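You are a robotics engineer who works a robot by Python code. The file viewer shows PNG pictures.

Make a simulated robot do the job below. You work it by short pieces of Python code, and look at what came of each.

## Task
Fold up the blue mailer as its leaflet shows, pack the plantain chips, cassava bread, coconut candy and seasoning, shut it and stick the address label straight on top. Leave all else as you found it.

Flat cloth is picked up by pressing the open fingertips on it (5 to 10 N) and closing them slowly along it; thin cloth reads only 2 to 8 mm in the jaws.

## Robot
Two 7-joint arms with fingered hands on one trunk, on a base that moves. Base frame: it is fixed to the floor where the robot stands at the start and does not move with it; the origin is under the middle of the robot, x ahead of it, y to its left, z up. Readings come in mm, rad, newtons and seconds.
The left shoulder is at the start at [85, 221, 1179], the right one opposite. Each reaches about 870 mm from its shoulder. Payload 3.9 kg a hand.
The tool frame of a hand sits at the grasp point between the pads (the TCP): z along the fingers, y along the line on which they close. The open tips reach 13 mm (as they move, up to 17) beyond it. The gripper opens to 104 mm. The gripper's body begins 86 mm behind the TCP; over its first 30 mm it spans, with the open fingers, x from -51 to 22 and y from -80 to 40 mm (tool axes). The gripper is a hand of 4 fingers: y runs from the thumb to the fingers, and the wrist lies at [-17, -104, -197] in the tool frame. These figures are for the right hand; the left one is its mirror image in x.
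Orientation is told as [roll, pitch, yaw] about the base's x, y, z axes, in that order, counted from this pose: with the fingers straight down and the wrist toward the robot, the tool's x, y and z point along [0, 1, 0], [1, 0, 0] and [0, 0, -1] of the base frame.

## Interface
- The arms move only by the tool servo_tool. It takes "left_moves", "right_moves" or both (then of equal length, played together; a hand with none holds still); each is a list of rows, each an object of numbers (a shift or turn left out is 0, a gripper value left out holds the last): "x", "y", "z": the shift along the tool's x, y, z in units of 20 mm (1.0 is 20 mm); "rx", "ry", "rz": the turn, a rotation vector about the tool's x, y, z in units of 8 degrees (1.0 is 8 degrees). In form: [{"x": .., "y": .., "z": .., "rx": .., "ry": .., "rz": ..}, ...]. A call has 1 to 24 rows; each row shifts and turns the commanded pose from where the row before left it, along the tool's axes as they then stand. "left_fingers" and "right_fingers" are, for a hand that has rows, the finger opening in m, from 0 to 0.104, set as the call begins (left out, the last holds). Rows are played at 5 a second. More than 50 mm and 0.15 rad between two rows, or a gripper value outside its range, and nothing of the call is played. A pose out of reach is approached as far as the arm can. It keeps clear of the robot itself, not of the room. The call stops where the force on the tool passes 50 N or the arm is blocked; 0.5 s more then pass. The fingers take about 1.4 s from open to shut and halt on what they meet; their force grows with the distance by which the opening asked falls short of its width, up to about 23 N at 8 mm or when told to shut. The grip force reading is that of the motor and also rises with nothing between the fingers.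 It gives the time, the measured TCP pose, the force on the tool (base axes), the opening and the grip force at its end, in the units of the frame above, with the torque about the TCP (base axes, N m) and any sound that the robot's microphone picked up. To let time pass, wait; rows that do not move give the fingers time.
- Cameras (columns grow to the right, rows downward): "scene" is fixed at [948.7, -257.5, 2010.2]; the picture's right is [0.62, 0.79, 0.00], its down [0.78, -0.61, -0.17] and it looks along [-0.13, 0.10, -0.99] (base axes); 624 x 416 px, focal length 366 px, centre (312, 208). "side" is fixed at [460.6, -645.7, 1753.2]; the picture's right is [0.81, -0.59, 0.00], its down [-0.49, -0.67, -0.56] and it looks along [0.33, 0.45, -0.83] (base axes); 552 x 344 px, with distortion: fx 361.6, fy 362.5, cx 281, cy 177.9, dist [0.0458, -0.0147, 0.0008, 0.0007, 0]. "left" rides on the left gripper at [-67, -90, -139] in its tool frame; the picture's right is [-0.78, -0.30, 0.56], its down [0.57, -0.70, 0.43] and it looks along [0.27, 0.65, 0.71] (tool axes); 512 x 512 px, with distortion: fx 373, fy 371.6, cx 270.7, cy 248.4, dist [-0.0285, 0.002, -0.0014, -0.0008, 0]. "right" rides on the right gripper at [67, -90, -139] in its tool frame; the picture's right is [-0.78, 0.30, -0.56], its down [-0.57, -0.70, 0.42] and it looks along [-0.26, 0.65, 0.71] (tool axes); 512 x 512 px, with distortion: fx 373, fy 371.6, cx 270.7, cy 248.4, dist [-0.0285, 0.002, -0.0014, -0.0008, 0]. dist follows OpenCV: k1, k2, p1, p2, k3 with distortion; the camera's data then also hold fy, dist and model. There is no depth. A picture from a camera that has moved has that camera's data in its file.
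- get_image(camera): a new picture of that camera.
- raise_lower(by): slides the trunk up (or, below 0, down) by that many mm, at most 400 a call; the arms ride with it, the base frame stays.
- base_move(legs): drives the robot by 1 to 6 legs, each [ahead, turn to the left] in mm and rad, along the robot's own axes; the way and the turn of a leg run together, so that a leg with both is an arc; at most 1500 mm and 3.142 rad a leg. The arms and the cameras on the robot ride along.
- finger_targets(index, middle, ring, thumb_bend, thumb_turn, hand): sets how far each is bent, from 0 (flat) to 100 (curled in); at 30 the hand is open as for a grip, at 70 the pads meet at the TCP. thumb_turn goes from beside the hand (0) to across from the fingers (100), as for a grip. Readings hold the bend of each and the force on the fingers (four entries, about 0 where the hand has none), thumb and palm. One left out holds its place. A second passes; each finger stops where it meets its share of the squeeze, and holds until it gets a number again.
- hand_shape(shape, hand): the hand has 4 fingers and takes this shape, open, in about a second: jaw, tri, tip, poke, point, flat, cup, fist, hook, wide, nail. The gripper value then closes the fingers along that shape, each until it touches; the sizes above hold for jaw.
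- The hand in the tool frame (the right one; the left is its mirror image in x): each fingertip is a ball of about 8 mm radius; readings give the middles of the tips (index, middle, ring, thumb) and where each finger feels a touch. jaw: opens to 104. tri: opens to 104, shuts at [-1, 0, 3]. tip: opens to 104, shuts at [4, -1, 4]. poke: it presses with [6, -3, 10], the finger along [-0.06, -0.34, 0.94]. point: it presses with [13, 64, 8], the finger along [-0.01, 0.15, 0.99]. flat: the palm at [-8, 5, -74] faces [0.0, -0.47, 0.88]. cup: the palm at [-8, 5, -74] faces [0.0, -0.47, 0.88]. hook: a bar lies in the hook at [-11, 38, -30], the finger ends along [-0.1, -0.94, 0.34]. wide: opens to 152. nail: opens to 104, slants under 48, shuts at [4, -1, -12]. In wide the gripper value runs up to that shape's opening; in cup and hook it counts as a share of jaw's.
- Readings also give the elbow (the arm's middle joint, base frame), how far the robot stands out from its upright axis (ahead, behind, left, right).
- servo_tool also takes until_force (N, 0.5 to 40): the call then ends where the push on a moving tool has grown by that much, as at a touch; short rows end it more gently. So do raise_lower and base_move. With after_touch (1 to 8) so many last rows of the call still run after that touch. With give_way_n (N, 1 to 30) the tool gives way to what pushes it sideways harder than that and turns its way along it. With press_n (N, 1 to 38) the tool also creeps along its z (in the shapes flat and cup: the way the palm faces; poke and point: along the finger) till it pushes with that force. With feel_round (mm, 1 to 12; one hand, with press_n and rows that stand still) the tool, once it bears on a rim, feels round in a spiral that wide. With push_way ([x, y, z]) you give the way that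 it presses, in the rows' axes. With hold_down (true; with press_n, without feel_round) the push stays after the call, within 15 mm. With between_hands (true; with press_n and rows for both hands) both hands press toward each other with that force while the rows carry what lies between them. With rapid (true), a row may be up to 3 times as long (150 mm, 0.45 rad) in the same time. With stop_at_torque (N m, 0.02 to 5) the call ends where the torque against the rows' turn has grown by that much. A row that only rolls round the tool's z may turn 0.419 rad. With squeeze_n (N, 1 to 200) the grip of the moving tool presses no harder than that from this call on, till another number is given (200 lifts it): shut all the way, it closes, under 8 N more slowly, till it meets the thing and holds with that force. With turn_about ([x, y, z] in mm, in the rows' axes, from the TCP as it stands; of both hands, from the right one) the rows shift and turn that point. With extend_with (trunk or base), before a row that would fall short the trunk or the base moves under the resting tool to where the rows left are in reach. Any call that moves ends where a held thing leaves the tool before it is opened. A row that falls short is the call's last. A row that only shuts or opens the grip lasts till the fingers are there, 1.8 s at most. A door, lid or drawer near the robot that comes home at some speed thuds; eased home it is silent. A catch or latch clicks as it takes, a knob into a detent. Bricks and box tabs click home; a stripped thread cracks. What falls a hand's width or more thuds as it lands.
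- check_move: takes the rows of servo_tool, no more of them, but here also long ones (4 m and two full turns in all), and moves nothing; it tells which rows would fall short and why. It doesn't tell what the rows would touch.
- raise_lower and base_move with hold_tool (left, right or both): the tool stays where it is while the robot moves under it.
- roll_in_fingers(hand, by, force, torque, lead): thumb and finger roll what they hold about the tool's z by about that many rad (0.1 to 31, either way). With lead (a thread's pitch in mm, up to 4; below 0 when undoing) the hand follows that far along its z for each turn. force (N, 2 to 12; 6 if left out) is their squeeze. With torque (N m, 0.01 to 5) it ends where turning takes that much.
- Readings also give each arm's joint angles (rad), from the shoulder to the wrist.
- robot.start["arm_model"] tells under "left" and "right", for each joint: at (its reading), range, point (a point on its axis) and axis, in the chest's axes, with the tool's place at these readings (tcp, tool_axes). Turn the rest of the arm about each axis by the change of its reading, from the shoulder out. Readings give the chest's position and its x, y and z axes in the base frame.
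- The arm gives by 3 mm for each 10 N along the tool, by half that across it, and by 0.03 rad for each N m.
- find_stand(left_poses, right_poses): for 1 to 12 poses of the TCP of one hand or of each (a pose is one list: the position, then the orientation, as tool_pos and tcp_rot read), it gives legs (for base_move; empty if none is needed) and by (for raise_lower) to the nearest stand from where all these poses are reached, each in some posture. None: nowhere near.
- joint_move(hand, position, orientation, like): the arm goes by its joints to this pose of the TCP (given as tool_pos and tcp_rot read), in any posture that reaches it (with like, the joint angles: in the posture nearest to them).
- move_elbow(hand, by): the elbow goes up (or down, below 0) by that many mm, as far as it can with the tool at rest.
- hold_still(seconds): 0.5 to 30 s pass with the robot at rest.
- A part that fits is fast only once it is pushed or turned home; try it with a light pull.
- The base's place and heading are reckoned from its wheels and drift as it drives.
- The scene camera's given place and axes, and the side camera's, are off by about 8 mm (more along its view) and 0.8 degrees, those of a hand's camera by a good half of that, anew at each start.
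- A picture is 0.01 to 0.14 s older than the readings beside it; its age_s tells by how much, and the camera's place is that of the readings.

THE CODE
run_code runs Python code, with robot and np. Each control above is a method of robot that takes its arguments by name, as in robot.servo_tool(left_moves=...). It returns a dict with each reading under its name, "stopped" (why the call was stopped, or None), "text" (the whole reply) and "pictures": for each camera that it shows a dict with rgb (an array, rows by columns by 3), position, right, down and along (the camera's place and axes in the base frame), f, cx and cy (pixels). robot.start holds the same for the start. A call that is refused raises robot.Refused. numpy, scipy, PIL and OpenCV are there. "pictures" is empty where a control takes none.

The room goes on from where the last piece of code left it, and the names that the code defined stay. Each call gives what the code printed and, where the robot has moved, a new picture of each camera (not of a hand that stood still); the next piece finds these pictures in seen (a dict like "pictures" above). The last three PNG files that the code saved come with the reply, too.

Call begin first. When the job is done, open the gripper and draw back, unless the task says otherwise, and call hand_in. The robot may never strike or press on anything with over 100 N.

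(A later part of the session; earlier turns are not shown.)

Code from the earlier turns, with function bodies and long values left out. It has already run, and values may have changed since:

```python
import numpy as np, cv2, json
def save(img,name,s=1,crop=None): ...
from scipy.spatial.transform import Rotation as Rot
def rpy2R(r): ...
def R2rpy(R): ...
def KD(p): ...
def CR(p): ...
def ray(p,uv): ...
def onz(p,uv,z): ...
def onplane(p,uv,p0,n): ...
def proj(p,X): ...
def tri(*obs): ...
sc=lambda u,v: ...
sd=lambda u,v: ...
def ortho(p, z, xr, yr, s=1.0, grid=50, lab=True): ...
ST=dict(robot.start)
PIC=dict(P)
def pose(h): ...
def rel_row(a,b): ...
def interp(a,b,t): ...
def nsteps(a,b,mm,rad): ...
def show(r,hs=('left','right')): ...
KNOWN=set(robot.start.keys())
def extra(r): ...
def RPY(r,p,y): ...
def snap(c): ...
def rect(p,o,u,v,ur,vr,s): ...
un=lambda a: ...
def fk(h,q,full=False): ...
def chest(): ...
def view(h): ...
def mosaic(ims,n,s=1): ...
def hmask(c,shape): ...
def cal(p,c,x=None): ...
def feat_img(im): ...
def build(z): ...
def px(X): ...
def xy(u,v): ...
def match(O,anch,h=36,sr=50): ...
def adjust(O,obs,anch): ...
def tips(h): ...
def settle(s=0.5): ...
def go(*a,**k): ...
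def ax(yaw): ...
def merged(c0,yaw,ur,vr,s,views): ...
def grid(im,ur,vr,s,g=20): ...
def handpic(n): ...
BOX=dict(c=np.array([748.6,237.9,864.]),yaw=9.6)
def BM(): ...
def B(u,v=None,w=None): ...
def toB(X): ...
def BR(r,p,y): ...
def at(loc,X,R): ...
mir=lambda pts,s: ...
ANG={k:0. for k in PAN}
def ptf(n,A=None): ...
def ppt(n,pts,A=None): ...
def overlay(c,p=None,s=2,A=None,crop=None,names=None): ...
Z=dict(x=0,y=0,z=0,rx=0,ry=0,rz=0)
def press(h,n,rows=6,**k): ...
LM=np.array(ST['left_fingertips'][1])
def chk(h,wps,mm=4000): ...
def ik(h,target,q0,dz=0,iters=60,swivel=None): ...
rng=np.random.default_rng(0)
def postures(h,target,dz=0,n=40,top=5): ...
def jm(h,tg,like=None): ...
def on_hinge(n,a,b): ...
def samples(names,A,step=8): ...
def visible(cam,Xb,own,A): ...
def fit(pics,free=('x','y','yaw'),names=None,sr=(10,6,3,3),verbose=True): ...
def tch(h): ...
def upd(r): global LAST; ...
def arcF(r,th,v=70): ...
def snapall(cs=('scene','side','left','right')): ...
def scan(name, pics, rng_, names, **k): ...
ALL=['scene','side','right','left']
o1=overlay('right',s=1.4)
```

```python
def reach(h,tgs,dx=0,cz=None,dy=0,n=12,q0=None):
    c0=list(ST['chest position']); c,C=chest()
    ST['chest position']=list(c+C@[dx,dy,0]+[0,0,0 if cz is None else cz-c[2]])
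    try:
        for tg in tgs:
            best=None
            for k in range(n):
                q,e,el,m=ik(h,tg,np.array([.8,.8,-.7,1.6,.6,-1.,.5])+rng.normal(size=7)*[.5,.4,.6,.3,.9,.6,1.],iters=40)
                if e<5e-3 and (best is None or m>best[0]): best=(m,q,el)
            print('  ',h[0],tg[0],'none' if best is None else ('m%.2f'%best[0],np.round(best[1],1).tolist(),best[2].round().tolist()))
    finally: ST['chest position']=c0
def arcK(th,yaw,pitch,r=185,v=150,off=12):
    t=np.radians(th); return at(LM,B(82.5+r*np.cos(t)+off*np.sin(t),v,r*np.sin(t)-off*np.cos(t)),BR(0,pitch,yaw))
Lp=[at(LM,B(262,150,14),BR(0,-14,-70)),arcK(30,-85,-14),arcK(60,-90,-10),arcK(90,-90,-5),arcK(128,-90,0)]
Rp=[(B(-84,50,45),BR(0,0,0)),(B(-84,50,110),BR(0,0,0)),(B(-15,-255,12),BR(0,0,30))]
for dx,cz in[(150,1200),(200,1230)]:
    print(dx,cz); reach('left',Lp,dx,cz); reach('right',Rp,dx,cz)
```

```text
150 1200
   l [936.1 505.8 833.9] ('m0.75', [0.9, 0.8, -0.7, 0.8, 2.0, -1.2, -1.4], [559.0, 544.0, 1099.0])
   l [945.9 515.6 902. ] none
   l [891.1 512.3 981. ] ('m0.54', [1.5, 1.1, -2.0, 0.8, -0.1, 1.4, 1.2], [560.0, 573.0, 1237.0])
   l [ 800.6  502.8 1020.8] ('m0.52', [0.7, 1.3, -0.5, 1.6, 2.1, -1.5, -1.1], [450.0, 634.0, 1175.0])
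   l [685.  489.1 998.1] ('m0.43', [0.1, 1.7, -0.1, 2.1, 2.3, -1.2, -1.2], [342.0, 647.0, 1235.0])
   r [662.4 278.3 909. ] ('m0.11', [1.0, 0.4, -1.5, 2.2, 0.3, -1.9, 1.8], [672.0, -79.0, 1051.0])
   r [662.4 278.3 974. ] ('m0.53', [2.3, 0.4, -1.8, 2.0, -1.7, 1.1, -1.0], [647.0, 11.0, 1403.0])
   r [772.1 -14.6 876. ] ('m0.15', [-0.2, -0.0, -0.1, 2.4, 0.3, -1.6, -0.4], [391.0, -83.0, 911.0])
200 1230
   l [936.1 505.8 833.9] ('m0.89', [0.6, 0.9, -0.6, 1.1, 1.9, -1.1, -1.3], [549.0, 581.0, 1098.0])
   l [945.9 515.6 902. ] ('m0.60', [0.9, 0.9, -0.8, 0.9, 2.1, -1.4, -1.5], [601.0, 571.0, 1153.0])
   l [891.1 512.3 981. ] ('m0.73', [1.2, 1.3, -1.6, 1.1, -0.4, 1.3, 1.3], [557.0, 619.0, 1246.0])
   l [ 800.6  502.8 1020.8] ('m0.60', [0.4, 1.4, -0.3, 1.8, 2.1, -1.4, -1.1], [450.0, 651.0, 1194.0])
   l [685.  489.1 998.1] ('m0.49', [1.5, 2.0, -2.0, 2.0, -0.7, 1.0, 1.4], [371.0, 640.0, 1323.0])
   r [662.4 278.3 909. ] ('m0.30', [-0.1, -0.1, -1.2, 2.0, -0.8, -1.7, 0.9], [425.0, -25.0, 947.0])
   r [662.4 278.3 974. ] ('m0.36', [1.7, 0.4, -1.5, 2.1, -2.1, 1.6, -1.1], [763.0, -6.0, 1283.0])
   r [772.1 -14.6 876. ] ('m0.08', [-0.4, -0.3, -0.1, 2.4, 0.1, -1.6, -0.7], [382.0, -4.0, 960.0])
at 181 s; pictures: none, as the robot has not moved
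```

```python
def reachb(h,tgs,x,y,hd,cz,n=12):
    c0,a0=ST['chest position'],ST['chest axes']
    ST['chest position']=[x,y,cz]; ST['chest axes']=Rot.from_euler('z',hd,degrees=True).as_matrix().T.tolist()
    try: reach(h,tgs,n=n)
    finally: ST['chest position'],ST['chest axes']=c0,a0
for b in[(290,125,-15,1220),(300,125,-22,1250)]:
    print(b); reachb('left',Lp,*b); reachb('right',Rp,*b)
```

```text
(290, 125, -15, 1220)
   l [936.1 505.8 833.9] ('m0.82', [0.2, 1.1, -0.2, 1.0, 2.0, -1.2, -1.4], [560.0, 548.0, 1105.0])
   l [945.9 515.6 902. ] ('m0.51', [0.6, 1.2, -0.5, 0.7, 2.2, -1.5, -1.7], [619.0, 526.0, 1159.0])
   l [891.1 512.3 981. ] ('m0.54', [0.3, 1.5, -0.6, 1.0, -0.6, 1.5, 1.3], [555.0, 578.0, 1201.0])
   l [ 800.6  502.8 1020.8] ('m0.50', [1.3, 2.1, -1.9, 1.5, -0.4, 1.2, 1.2], [475.0, 589.0, 1317.0])
   l [685.  489.1 998.1] ('m0.16', [1.0, 2.4, -1.8, 2.0, -0.5, 1.1, 1.1], [386.0, 570.0, 1361.0])
   r [662.4 278.3 909. ] ('m0.41', [1.2, 0.0, -1.6, 1.9, 0.5, -1.6, 1.7], [580.0, -102.0, 1104.0])
   r [662.4 278.3 974. ] ('m0.26', [1.2, 0.0, -1.4, 1.9, 0.5, -1.7, 1.6], [582.0, -97.0, 1110.0])
   r [772.1 -14.6 876. ] ('m0.54', [0.2, 0.2, -0.5, 2.0, 0.4, -1.4, -0.2], [382.0, -166.0, 946.0])
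(300, 125, -22, 1250)
   l [936.1 505.8 833.9] ('m0.81', [-0.0, 1.1, 0.1, 1.0, 2.1, -1.2, -1.5], [570.0, 537.0, 1123.0])
   l [945.9 515.6 902. ] ('m0.60', [0.7, 1.4, -1.8, 0.7, 0.3, 1.4, 0.9], [649.0, 517.0, 1214.0])
   l [891.1 512.3 981. ] ('m0.71', [0.8, 1.8, -1.7, 1.2, 0.0, 1.3, 0.9], [593.0, 552.0, 1310.0])
   l [ 800.6  502.8 1020.8] ('m0.46', [-0.7, 1.2, 0.6, 1.4, -1.0, 1.5, 1.5], [460.0, 593.0, 1195.0])
   l [685.  489.1 998.1] ('m0.26', [-0.9, 0.8, 1.0, 2.2, 1.9, -1.6, -1.2], [340.0, 561.0, 1144.0])
   r [662.4 278.3 909. ] ('m0.28', [1.0, -0.1, -1.6, 1.7, 0.3, -1.6, 1.6], [536.0, -101.0, 1093.0])
   r [662.4 278.3 974. ] ('m0.33', [1.4, -0.1, -1.6, 1.9, 0.6, -1.6, 1.7], [580.0, -102.0, 1181.0])
   r [772.1 -14.6 876. ] ('m0.63', [0.4, 0.3, -0.8, 1.9, 0.6, -1.2, -0.1], [382.0, -218.0, 998.0])
at 181 s; pictures: none, as the robot has not moved
```

```python
go(right=(B(0,-45,150),BR(0,0,60)),left=at(LM,B(-130,110,170),BR(0,10,-20)))
go(right=(B(-40,-80,170),BR(0,0,10)),left=at(LM,B(50,200,150),BR(0,5,-50)))
r=upd(robot.base_move(legs=[[130,0],[0,-0.32]],hold_tool='both')); show(r); extra(r); print(ST['robot x, y, heading'])
r=upd(robot.raise_lower(by=1225-ST['chest position'][2],hold_tool='both')); show(r); extra(r)
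def js(): print('L',ST['left_joint angles'],ST['left_elbow'],'\nR',ST['right_joint angles'],ST['right_elbow'],'chest',ST['chest position'])
js()
```

```text
L p [ 506.   342.6 1033.4] rpy [ -0.1   9.9 -12.4] F [-0.2, -0.4, -1.2] w 96.3 ff [0.0, 0.0, 0.1, 0.1, 0.0, 0.1]
R p [ 757.5  194.7 1006.7] rpy [ 0.1  0.2 67.5] F [-0.3, -0.8, 0.4] w 59.4 ff [0.0, 0.1, 0.1, 0.0, 0.0, 0.0]
  + left joints allow a turn about the tool's z of : [4.189, -0.175]
  + right joints allow a turn about the tool's z of : [2.094, -1.396]
  off left [ 4.7 -0.8 -0.2] 0.3
  off right [-1.  -0.8 -7.3] 0.4
L p [ 682.8  508.2 1001.5] rpy [  0.2   5.1 -41.7] F [0.7, 1.0, -0.2] w 96.3 ff [0.0, 0.1, 0.0, 0.1, 0.0, 0.0]
R p [ 725.4  157.3 1034.2] rpy [ 0.1  0.1 17.9] F [0.3, -0.4, 0.2] w 59.4 ff [0.1, 0.1, 0.0, 0.0, 0.0, 0.0]
  + left joints allow a turn about the tool's z of : [2.618, -4.014]
  + right joints allow a turn about the tool's z of : [0.873, -3.84]
  off left [-5.3 -0.6 -2.7] 0.5
  off right [1.8 1.9 0.2] 0.2
L p [ 688.4  503.4 1002.3] rpy [  0.2   5.4 -42.9] F [0.5, -0.2, -0.6] w 96.3 ff [0.1, 0.1, 0.0, 0.1, 0.0, 0.0]
R p [ 726.5  149.4 1034.3] rpy [ 0.1  0.3 17.2] F [0.8, -0.2, -0.2] w 59.4 ff [0.0, 0.1, 0.0, 0.0, 0.0, 0.0]
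[296.2, 122.8, -0.184]
L p [ 688.6  503.5 1002.5] rpy [  0.2   5.4 -42.9] F [0.4, 0.8, -0.2] w 96.3 ff [0.0, 0.0, 0.0, 0.1, 0.1, 0.0]
R p [ 726.4  150.9 1034.8] rpy [ 0.1  0.3 17.2] F [-0.5, 0.8, 0.2] w 59.4 ff [0.0, 0.0, 0.1, 0.1, 0.0, 0.0]
L [-0.216, 0.443, 0.813, 2.398, 1.185, -1.998, -0.55] [387.6, 477.9, 978.9] 
R [0.789, 0.279, -0.993, 2.204, 0.38, -1.806, 0.984] [545.0, -175.3, 1038.6] chest [295.7, 123.7, 1227.3]
at 196 s; pictures: scene, right, left, side
```

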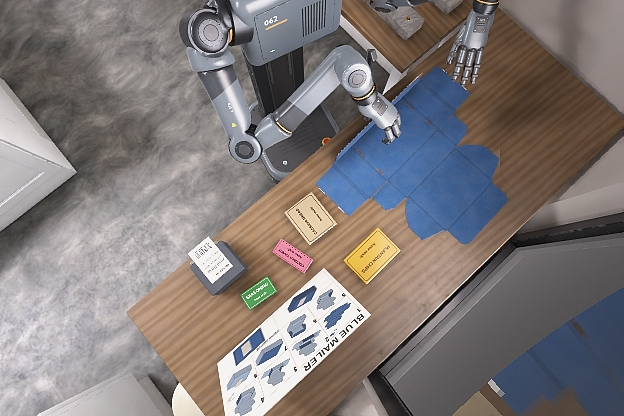

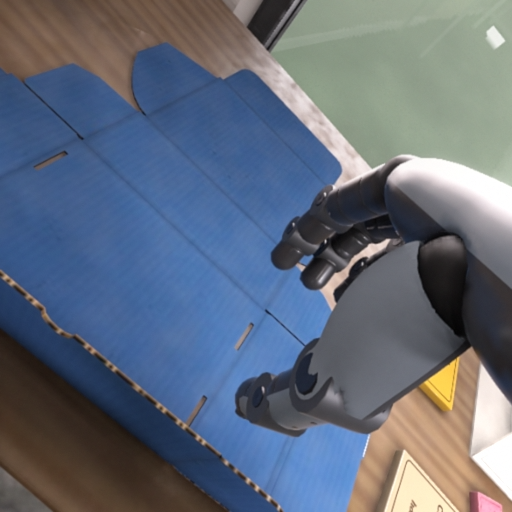

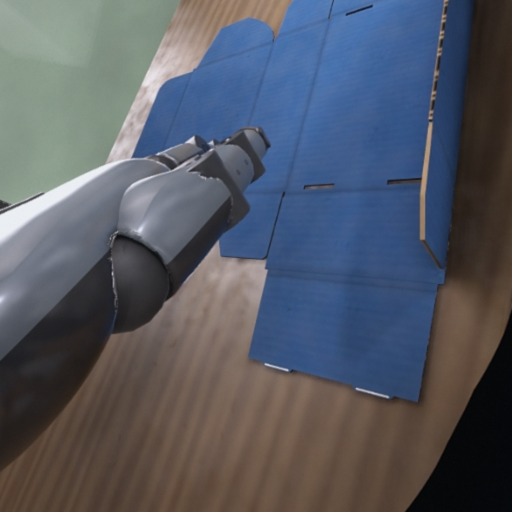

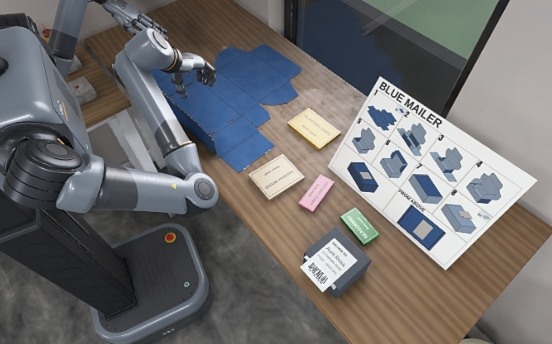

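```python
def show(r,hs=('left','right')):
    if r.get('stopped'): print('STOPPED:',r['stopped'][:150])
    for h in hs:
        if h+'_tool_pos' in r:
            rp=np.degrees(r[h+'_tcp_rot'])-[0,0,BOX['yaw']]
            print(h[0].upper(),'box',toB(r[h+'_tool_pos']),'rpy',rp.round(1),'F',r[h+'_wrist_force'],'w',r[h+'_gripper_width'],'ff',r[h+'_finger forces'],'elb',np.round(r[h+'_elbow']).astype(int).tolist(),'q',np.round(r[h+'_joint angles'],1).tolist())
def extra(r):
    for k in r:
        if k not in KNOWN and 'joints allow' not in k and 'mean force' not in k and '_touch' not in k and 'still pressing' not in k and 'stopped in' not in k: print('  +',k,':',r[k])
r=upd(robot.move_elbow(hand='left',by=120)); show(r,['left']); extra(r)
go(left=at(LM,B(200,230,130),BR(0,-5,-65)))
snapall(); fit(['right','left'],free=('x','y','yaw','F'),sr=(12,8,4,3)); b=(BOX['c'].copy(),BOX['yaw'])
fit(['scene','side']); BOX['c'],BOX['yaw']=b
save(mosaic([overlay('left',s=1.4),overlay('right',s=1.4)],2),'a.png')
```

```text
L box [-27.3 269.5 138.1] rpy [  0.1   5.4 -50.5] F [0.4, 0.7, -0.7] w 96.3 ff [0.0, 0.0, 0.0, 0.0, 0.0, 0.0] elb [304, 575, 1097] q [-0.7, 0.9, 0.8, 2.4, 1.5, -1.5, -0.4]
L box [145.2 319.6 101.1] rpy [ -0.1  -5.  -64.8] F [-0.3, 0.5, 0.0] w 96.3 ff [0.0, 0.0, 0.0, 0.0, 0.1, 0.0] elb [466, 583, 1104] q [-0.1, 1.1, 0.4, 1.5, 1.7, -1.5, -1.0]
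fit {'x': 756.3, 'y': 237.5, 'yaw': 6.9, 'F': 91.3} n [('right', 221), ('left', 131)] med 0.53
fit {'x': 754.0, 'y': 241.2, 'yaw': 7.6} n [('scene', 348), ('side', 283)] med 0.06
at 200 s; pictures: scene, left, side, a.png
```

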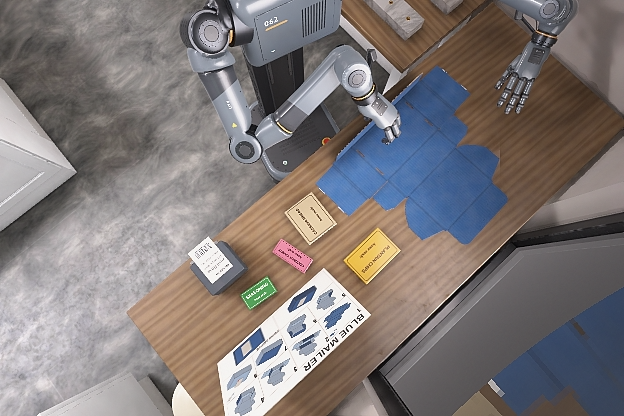

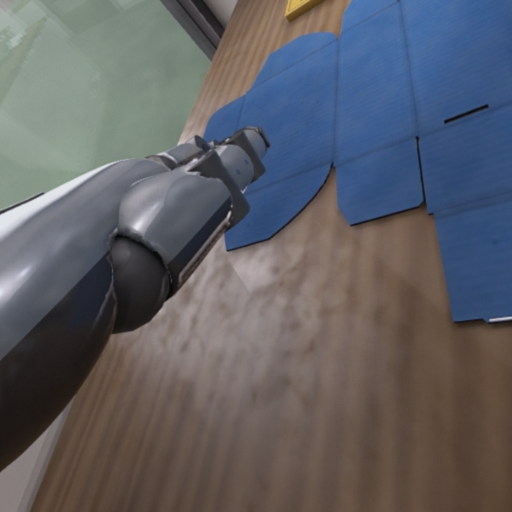

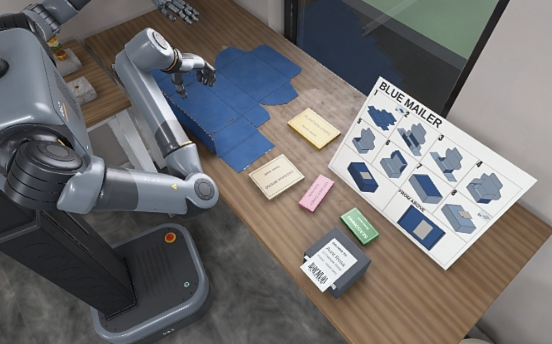

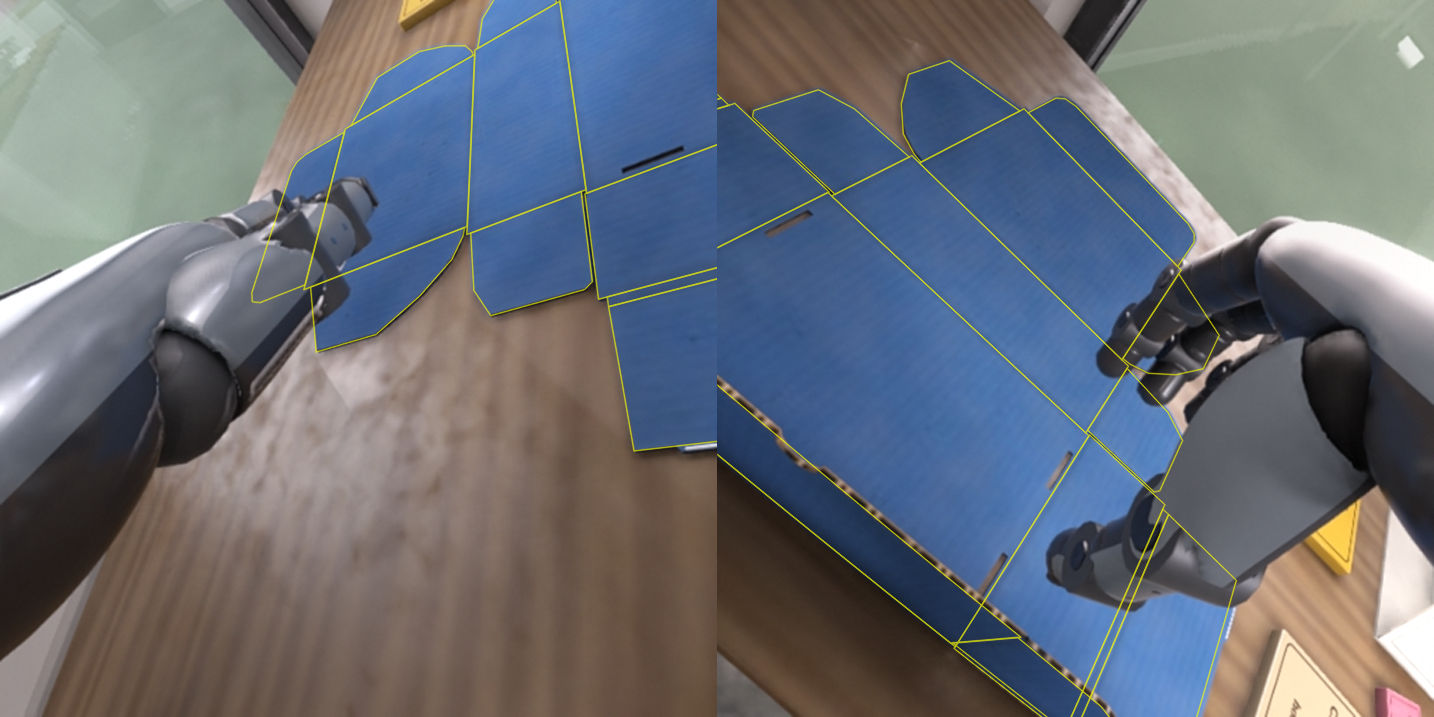

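```python
DR=dict(R=np.eye(3),t=np.zeros(3))
_cal=cal
def cal(p,c,x=None):
    q=_cal(p,c,x)
    if c in('scene','side'):
        q['position']=DR['R']@q['position']+DR['t']
        for k in('right','down','along'): q[k]=DR['R']@q[k]
    return q
def rereg(hands=('left','right'),free=('x','y','yaw'),fixed=('scene','side'),names=None):
    fit(list(hands),free=free,sr=(12,8,4,3),names=names); c1,y1=BOX['c'].copy(),BOX['yaw']
    fit(list(fixed),sr=(12,8,4,3),names=names); c2,y2=BOX['c'].copy(),BOX['yaw']
    Q=Rot.from_euler('z',y1-y2,degrees=True).as_matrix()
    DR['R']=Q@DR['R']; DR['t']=Q@(DR['t']-c2)+c1; BOX['c'],BOX['yaw']=c1,y1
rereg(); fit(['scene','side'])
go(left=at(LM,B(262,225,40),BR(0,-12,-72)))
go(left=at(LM,B(262,222,11),BR(0,-12,-72)),mm=6,until_force=4); print(toB(tips('left')))
tg=(B(-85,60,130),BR(0,0,0)); chk('right',[tg,(B(-85,60,45),BR(0,0,0))])
```

```text
fit {'x': 756.3, 'y': 237.5, 'yaw': 6.9} n [('left', 131), ('right', 223)] med 0.54
fit {'x': 753.9, 'y': 241.2, 'yaw': 7.6} n [('scene', 349), ('side', 281)] med 0.06
fit {'x': 756.3, 'y': 237.5, 'yaw': 6.9} n [('scene', 347), ('side', 283)] med 0.05
L box [220.6 314.5   0.3] rpy [  0.  -12.3 -72.4] F [-0.2, 1.0, -0.3] w 96.3 ff [0.0, 0.1, 0.0, 0.0, 0.0, 0.0] elb [623, 506, 1130] q [0.7, 1.0, 0.0, 0.4, 1.6, -1.6, -1.7]
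L box [220.1 314.6  -4.1] rpy [ -0.1 -12.1 -72.2] F [-0.2, -0.1, -0.1] w 96.3 ff [0.1, 0.0, 0.0, 0.0, 0.0, 0.0] elb [632, 500, 1142] q [0.8, 1.0, -0.0, 0.3, 1.6, -1.5, -1.7]
  + left hand out of reach, approached as far as the arm can : row 2 (row 2: the arm is stretched; short by 6.0 mm and 0.0 rad)
  off left [-0.8  1.3 25.6] 0.3
[[231.6 226.7  39.2]
 [261.  223.4  37.3]
 [284.5 240.3  38.9]
 [195.4 259.2  52.4]]
every row is in reach
right fingertips at the last pose, as now bent (base frame): [[699.0, 300.0, 905.0], [703.0, 280.0, 905.0], [705.0, 258.0, 909.0], [626.0, 281.0, 906.0]]
at 203 s; pictures: scene, left, side
```

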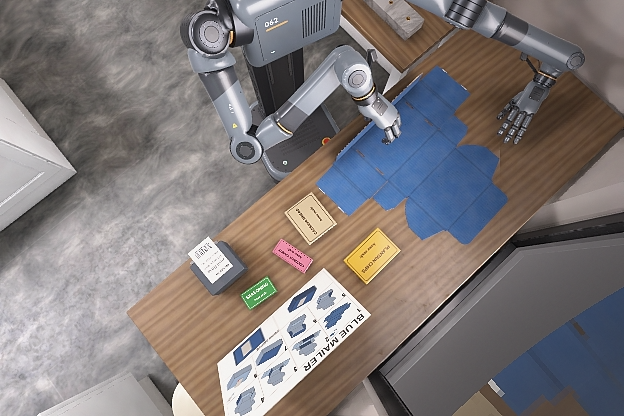

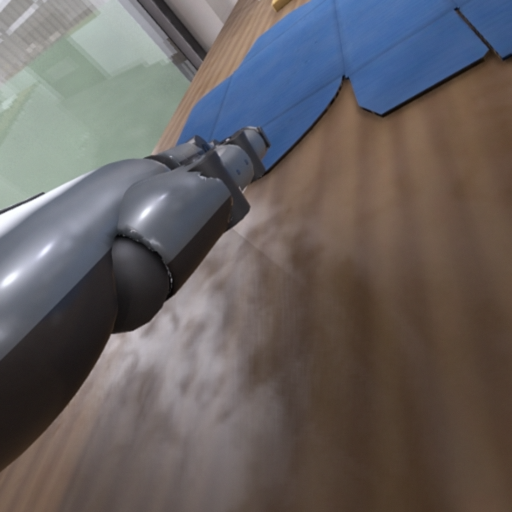

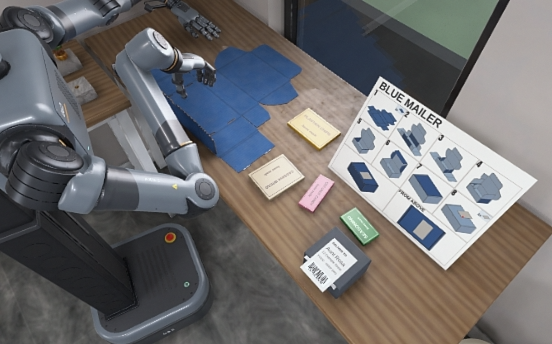

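```python
r=upd(robot.raise_lower(by=-50,hold_tool='both')); show(r)
go(left=at(LM,B(258,220,11),BR(0,-12,-72)),mm=6,until_force=4); print(toB(tips('left')))
go(right=(B(-85,60,130),BR(0,0,0)))
go(right=(B(-82,60,45),BR(0,0,0)),mm=12,until_force=4); print(toB(tips('right')))
```

```text
L box [220.2 314.8  -4.5] rpy [  0.1 -12.1 -72.1] F [-0.1, 0.4, -0.6] w 96.3 ff [0.0, 0.0, 0.0, 0.0, 0.1, 0.1] elb [662, 481, 1164] q [1.0, 1.0, -0.1, 0.0, 1.5, -1.6, -1.8]
R box [-39.2 -81.3 170.3] rpy [ 0.1  0.3 10.4] F [0.2, 0.3, -0.6] w 59.4 ff [0.1, 0.1, 0.0, 0.0, 0.0, 0.0] elb [557, -167, 1023] q [0.8, 0.2, -0.9, 2.2, 0.4, -1.9, 1.0]
L box [216.2 311.7 -29.3] rpy [  0.  -12.2 -72.1] F [0.0, -0.2, -0.6] w 96.3 ff [0.0, 0.0, 0.0, 0.0, 0.1, 0.0] elb [654, 484, 1144] q [0.9, 0.9, -0.0, 0.1, 1.5, -1.6, -1.8]
[[227.9 223.9  14.1]
 [257.3 220.7  12.2]
 [280.8 237.6  13.9]
 [191.5 256.3  27.2]]
R box [-86.4  58.4 130.1] rpy [-0.2  0.1 -0. ] F [0.0, -0.2, -0.1] w 59.4 ff [0.0, 0.1, 0.1, 0.0, 0.0, 0.0] elb [623, -83, 1139] q [1.4, 0.1, -1.4, 2.0, 0.7, -1.8, 1.8]
R box [-80.8  60.   46.5] rpy [ 0.1 -0.2  0.1] F [-0.5, 0.2, -0.1] w 59.4 ff [0.1, 0.1, 0.0, 0.1, 0.0, 0.0] elb [621, -85, 1129] q [1.4, 0.1, -1.6, 1.9, 0.6, -1.6, 1.9]
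[[ -44.    70.2   43.6]
 [ -43.    49.2   42.7]
 [ -42.3   26.5   46.5]
 [-119.9   60.3   43.1]]
at 213 s; pictures: scene, right, left, side
```

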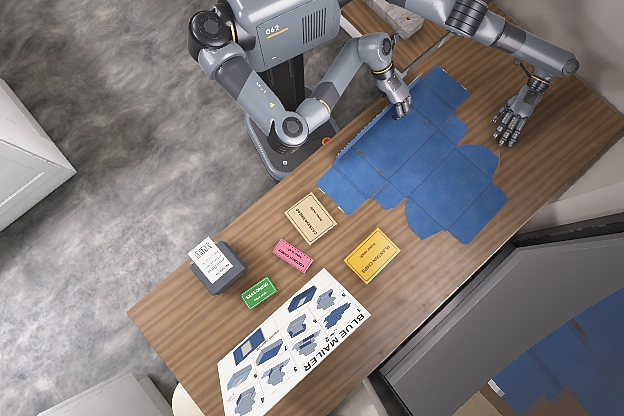

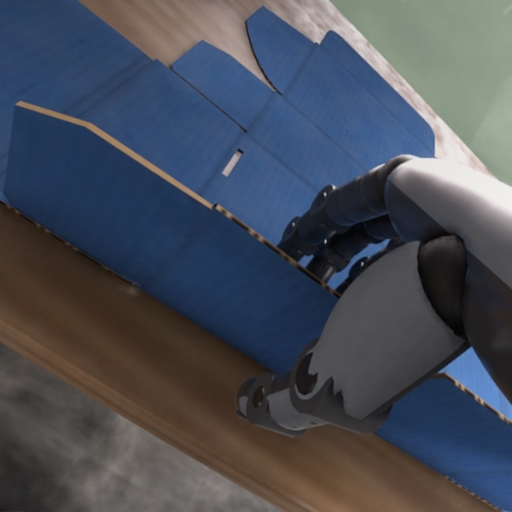

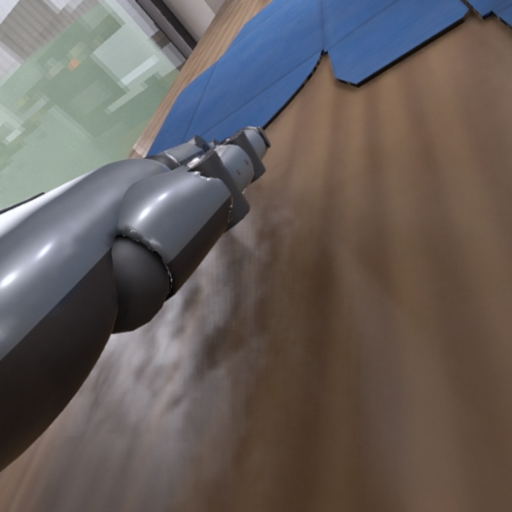

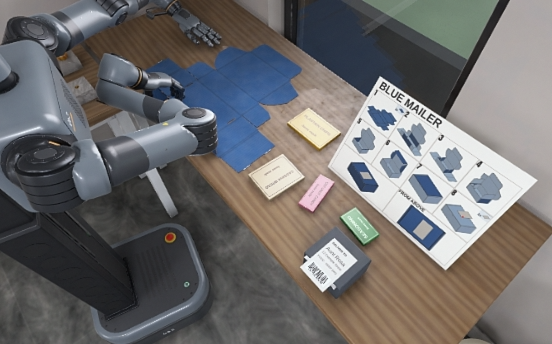

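```python
def grip(h,w,rows=8,**k):
    r=upd(robot.servo_tool(**{h+'_moves':[Z]*rows,h+'_fingers':w/1000},**k)); show(r,[h]); extra(r); return r
grip('right',0)
go(right=(B(-76,55,105),BR(8,5,0)),mm=8)
```

```text
R box [-80.6  60.   46.5] rpy [ 0.2 -0.3  0.1] F [0.0, 0.4, 0.1] w 0.2 ff [14.6, 4.8, 3.7, 0.1, 22.8, 0.1] elb [620, -88, 1133] q [1.4, 0.1, -1.6, 1.9, 0.6, -1.6, 1.9]
R box [-76.4  56.5 102.8] rpy [7.8 5.2 0.2] F [-0.3, 0.3, -0.2] w 0.2 ff [14.2, 4.7, 3.9, 0.0, 22.8, 0.0] elb [626, -120, 1139] q [1.3, 0.2, -1.4, 2.0, 0.7, -1.6, 1.8]
  off right [-0.6  1.5 -2.2] 0.4
at 219 s; pictures: scene, right, side
```

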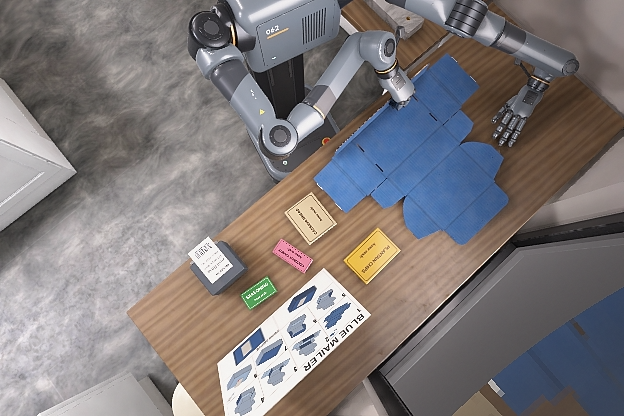

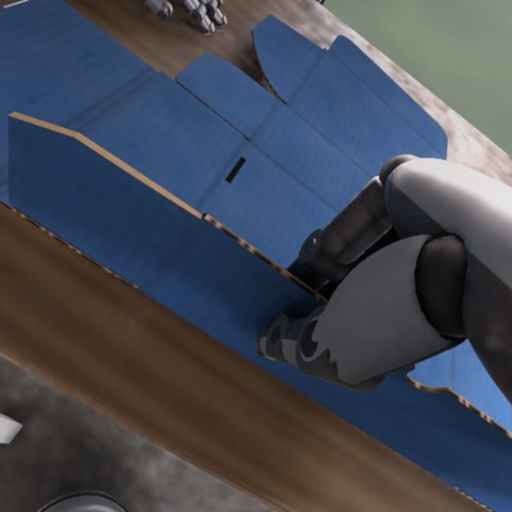

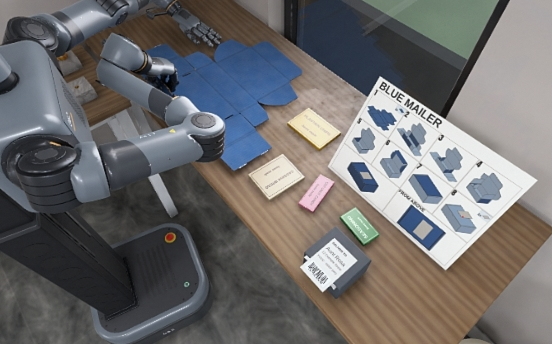

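```python
snapall()
save(mosaic([PIC['left']['rgb'],PIC['right']['rgb']],2,1.4),'a.png')
```

```text
at 219 s; pictures: a.png
```

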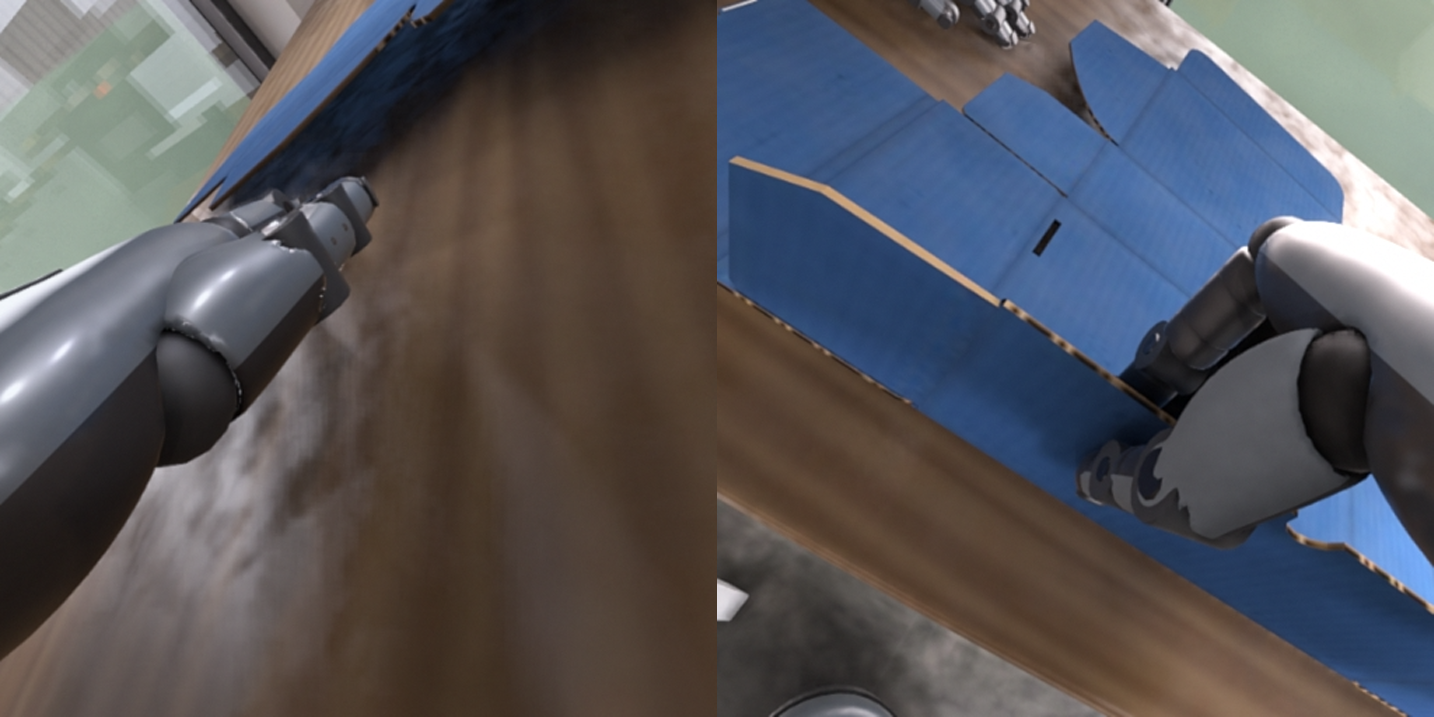

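```python
def T2(**o):
    X,e=tri(*[(cal(PIC[c],c),uv) for c,uv in o.items()]); print(toB(X),e); return toB(X)
T2(left=(150,148),right=(270,13.6)); T2(left=(203,104),right=(253,30))
```

```text
[294.3 178.6  34.1] [1.2 1.2]
[238.  179.2  36.5] [2. 2.]
at 219 s; pictures: none, as the robot has not moved
```

```python
go(left=at(LM,B(256,146,10),BR(0,-14,-78)),mm=8,until_force=4); print(toB(tips('left')),tch('left'))
go(right=(B(-81,60,47),BR(0,0,0)),mm=8)
grip('right',104)
print(toB(tips('right')))
```

```text
L box [225.9 238.5 -35.2] rpy [ -0.2 -13.6 -77.8] F [-0.6, -0.1, 0.1] w 96.3 ff [0.1, 0.3, 0.0, 0.0, 0.0, 0.0] elb [618, 473, 1043] q [0.6, 0.7, 0.4, 0.8, 1.2, -1.7, -1.5]
[[228.6 151.1  10.4]
 [257.8 145.8   7.9]
 [282.6 159.5  10.1]
 [195.7 187.3  22.6]] None
R box [-82.   59.3  48.7] rpy [-0.2  0.2 -0.3] F [0.3, 0.0, 0.5] w 0.2 ff [14.5, 4.7, 2.7, 0.1, 22.0, 0.0] elb [626, -87, 1134] q [1.4, 0.1, -1.6, 1.9, 0.6, -1.6, 1.9]
R box [-81.6  59.3  48.6] rpy [ 0.1  0.1 -0.3] F [-0.8, 0.1, 0.6] w 100.5 ff [0.0, 0.0, 0.0, 0.0, 0.0, 0.0] elb [622, -89, 1132] q [1.4, 0.1, -1.6, 1.9, 0.6, -1.6, 1.9]
[[ -22.3   71.2   46.7]
 [ -21.7   47.6   44.1]
 [ -23.3   23.5   48.2]
 [-142.3   59.4   47.3]]
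at 232 s; pictures: scene, right, left, side
```

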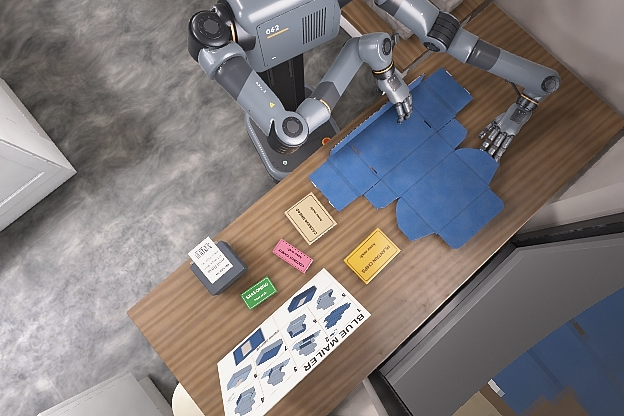

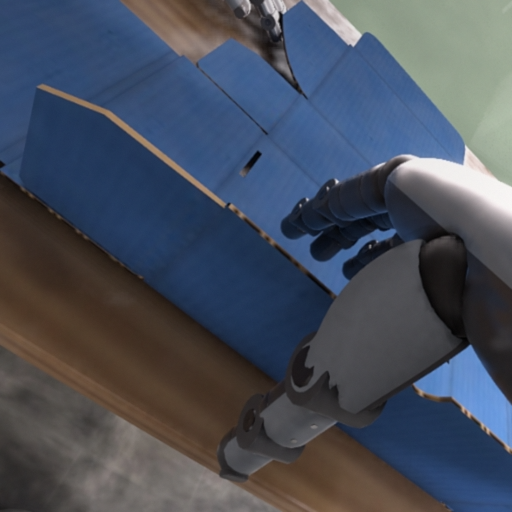

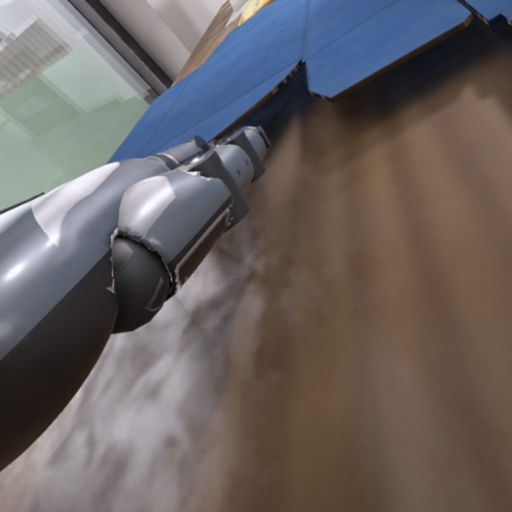

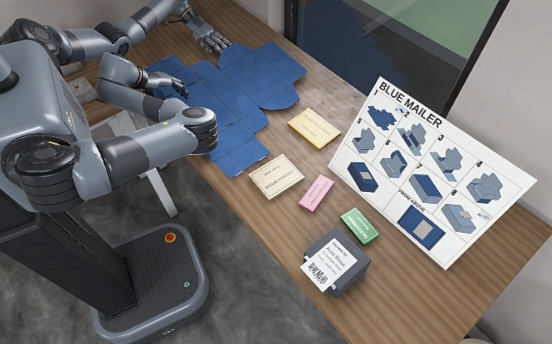

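```python
snapall()
T2(left=(303,61),right=(300,93))
print(toB(onz(cal(PIC['right'],'right'),(250,163),875)))
save(PIC['scene'],'a.png',5,(400,90,560,220))
save(PIC['side'],'b.png',5,(160,10,320,130))
```

```text
[166.8  99.3  15.3] [0.2 0.2]
[ 44.  105.1  11. ]
at 232 s; pictures: a.png, b.png
```

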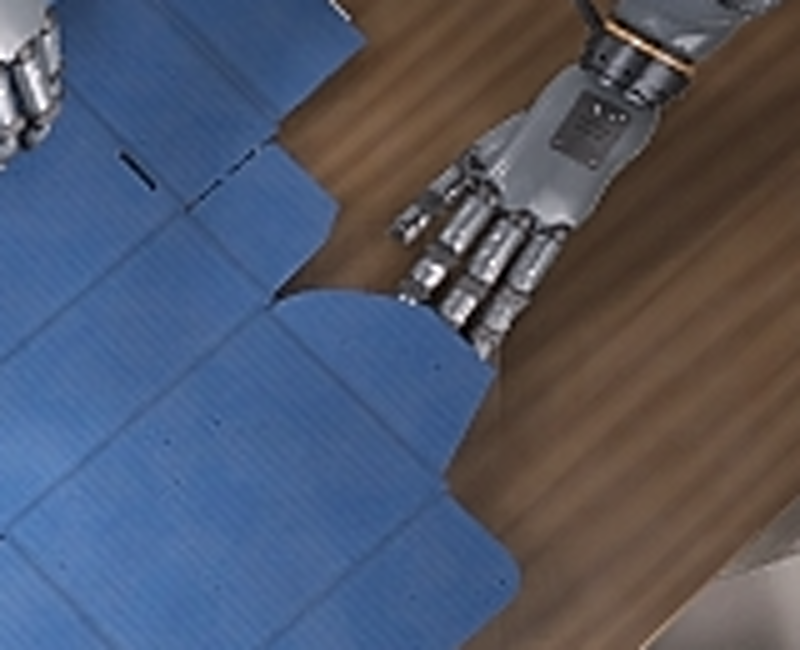

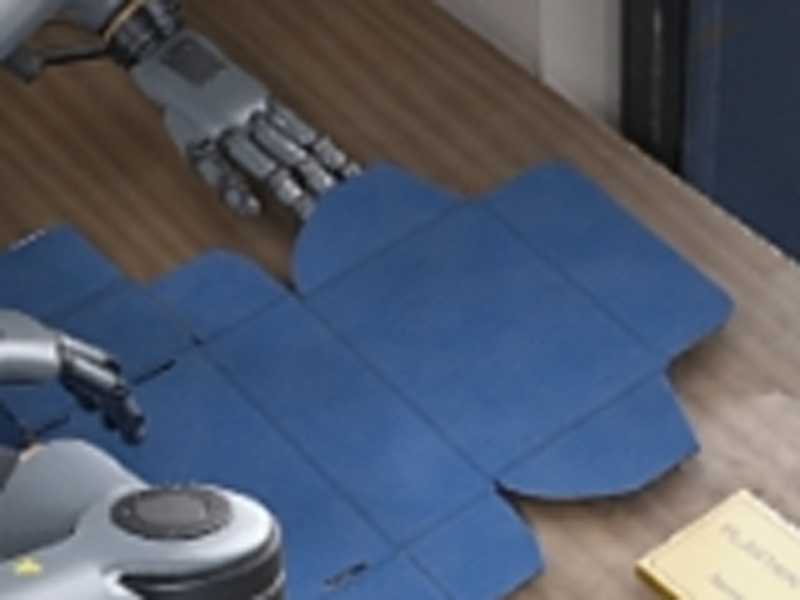

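```python
RM=np.array([-10.9,60.6,3.9])
go(right=at(RM,B(-18,40,22),BR(0,6,-3)),mm=6,until_force=3)
go(right=at(RM,B(-18,40,12),BR(0,6,-3)),mm=3,until_force=3); print(tch('right'))
go(left=at(LM,B(258,130,10),BR(0,-14,-80)),mm=4,until_force=4); print(tch('left'))
r=press('right',16); print(tch('right'),tch('left')); show(r,['left'])
snapall()
```

```text
R box [-78.3  54.6  31.5] rpy [-0.2  5.8 -2.5] F [-0.2, 0.1, 0.7] w 100.5 ff [0.0, 0.1, 0.0, 0.1, 0.0, 0.0] elb [620, -88, 1125] q [1.3, 0.1, -1.5, 1.9, 0.7, -1.6, 1.8]
R box [-78.   54.1  22.5] rpy [ 0.2  6.3 -3. ] F [-0.6, -0.2, -0.1] w 100.5 ff [0.0, 0.0, 0.0, 0.0, 0.0, 0.0] elb [618, -93, 1121] q [1.3, 0.1, -1.6, 1.9, 0.7, -1.6, 1.8]
None
L box [230.2 225.1 -34.8] rpy [  0.1 -14.1 -80.1] F [-0.7, 0.1, 0.9] w 96.3 ff [0.0, 0.1, 0.0, 0.0, 0.1, 0.0] elb [627, 467, 1051] q [0.6, 0.7, 0.4, 0.7, 1.2, -1.7, -1.6]
None
R box [-78.6  54.2  15.6] rpy [ 0.   4.1 -3.5] F [-1.8, -2.0, 16.8] w 100.8 ff [0.0, 17.4, 0.0, 0.1, 0.1, 0.1] elb [617, -88, 1112] q [1.3, 0.1, -1.6, 1.9, 0.6, -1.6, 1.9]
[None, array([-17.2,  39. ,  -0.5]), None, None] None
L box [226.9 222.8 -32.9] rpy [  0.2 -14.1 -80.1] F [0.0, 0.7, 0.4] w 96.3 ff [0.1, 0.0, 0.1, 0.1, 0.1, 0.1] elb [627, 466, 1053] q [0.6, 0.7, 0.4, 0.7, 1.2, -1.7, -1.6]
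at 239 s; pictures: scene, right, left, side
```

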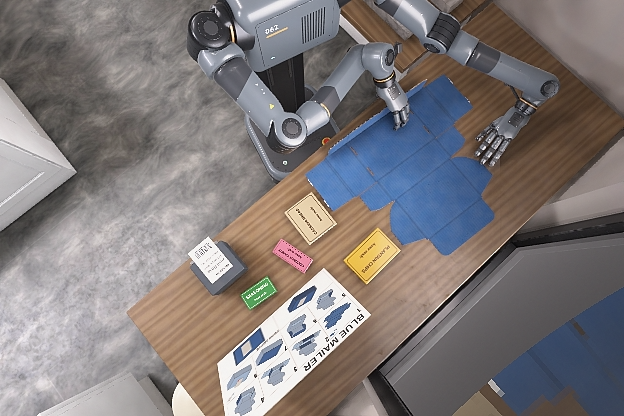

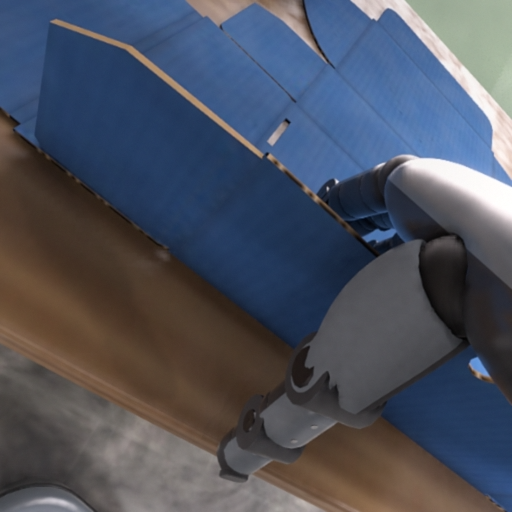

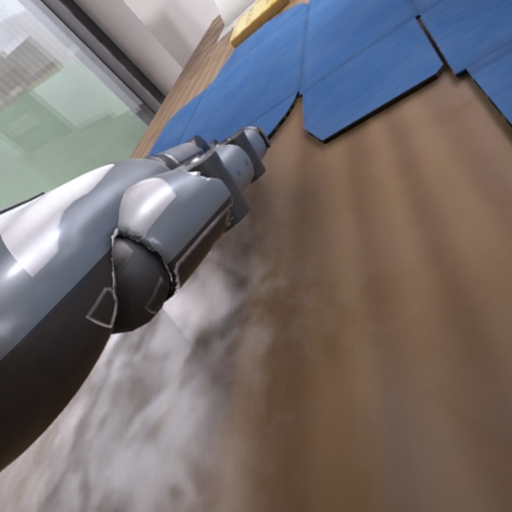

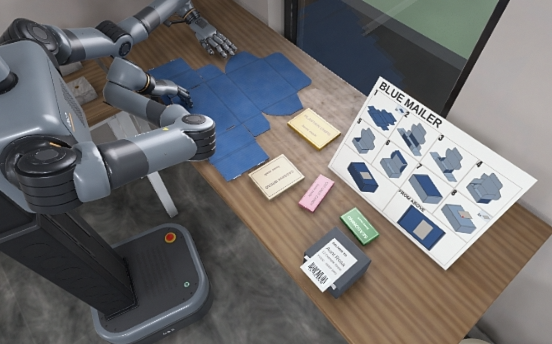

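```python
go(right=(pose('right')[0]+[0,0,35],BR(0,0,-8)),mm=10)
snapall(); BOX['c'][:2]=[757,205]; BOX['yaw']=-3
fit(['scene','side'],sr=(30,20,12,8,4)); fit(['left','right'],free=('x','y','yaw','F'),sr=(8,4,3))
save(mosaic([overlay('scene',s=3,crop=(280,40,520,280)),overlay('right',s=1.4)],2),'a.png')
```

```text
R box [-78.1  55.6  42.1] rpy [-0.1  2.2 -7.7] F [0.3, -0.8, 0.3] w 101.2 ff [0.0, 0.0, 0.1, 0.0, 0.1, 0.1] elb [622, -81, 1122] q [1.3, 0.0, -1.5, 1.9, 0.7, -1.7, 1.9]
  off right [ 0.3  1.5 -8.5] 2.3
fit {'x': 754.6, 'y': 220.5, 'yaw': -1.1} n [('scene', 363), ('side', 276)] med 0.19
fit {'x': 755.7, 'y': 218.5, 'yaw': -1.0, 'F': 92.2} n [('left', 80), ('right', 184)] med 1.0
at 240 s; pictures: scene, right, side, a.png
```

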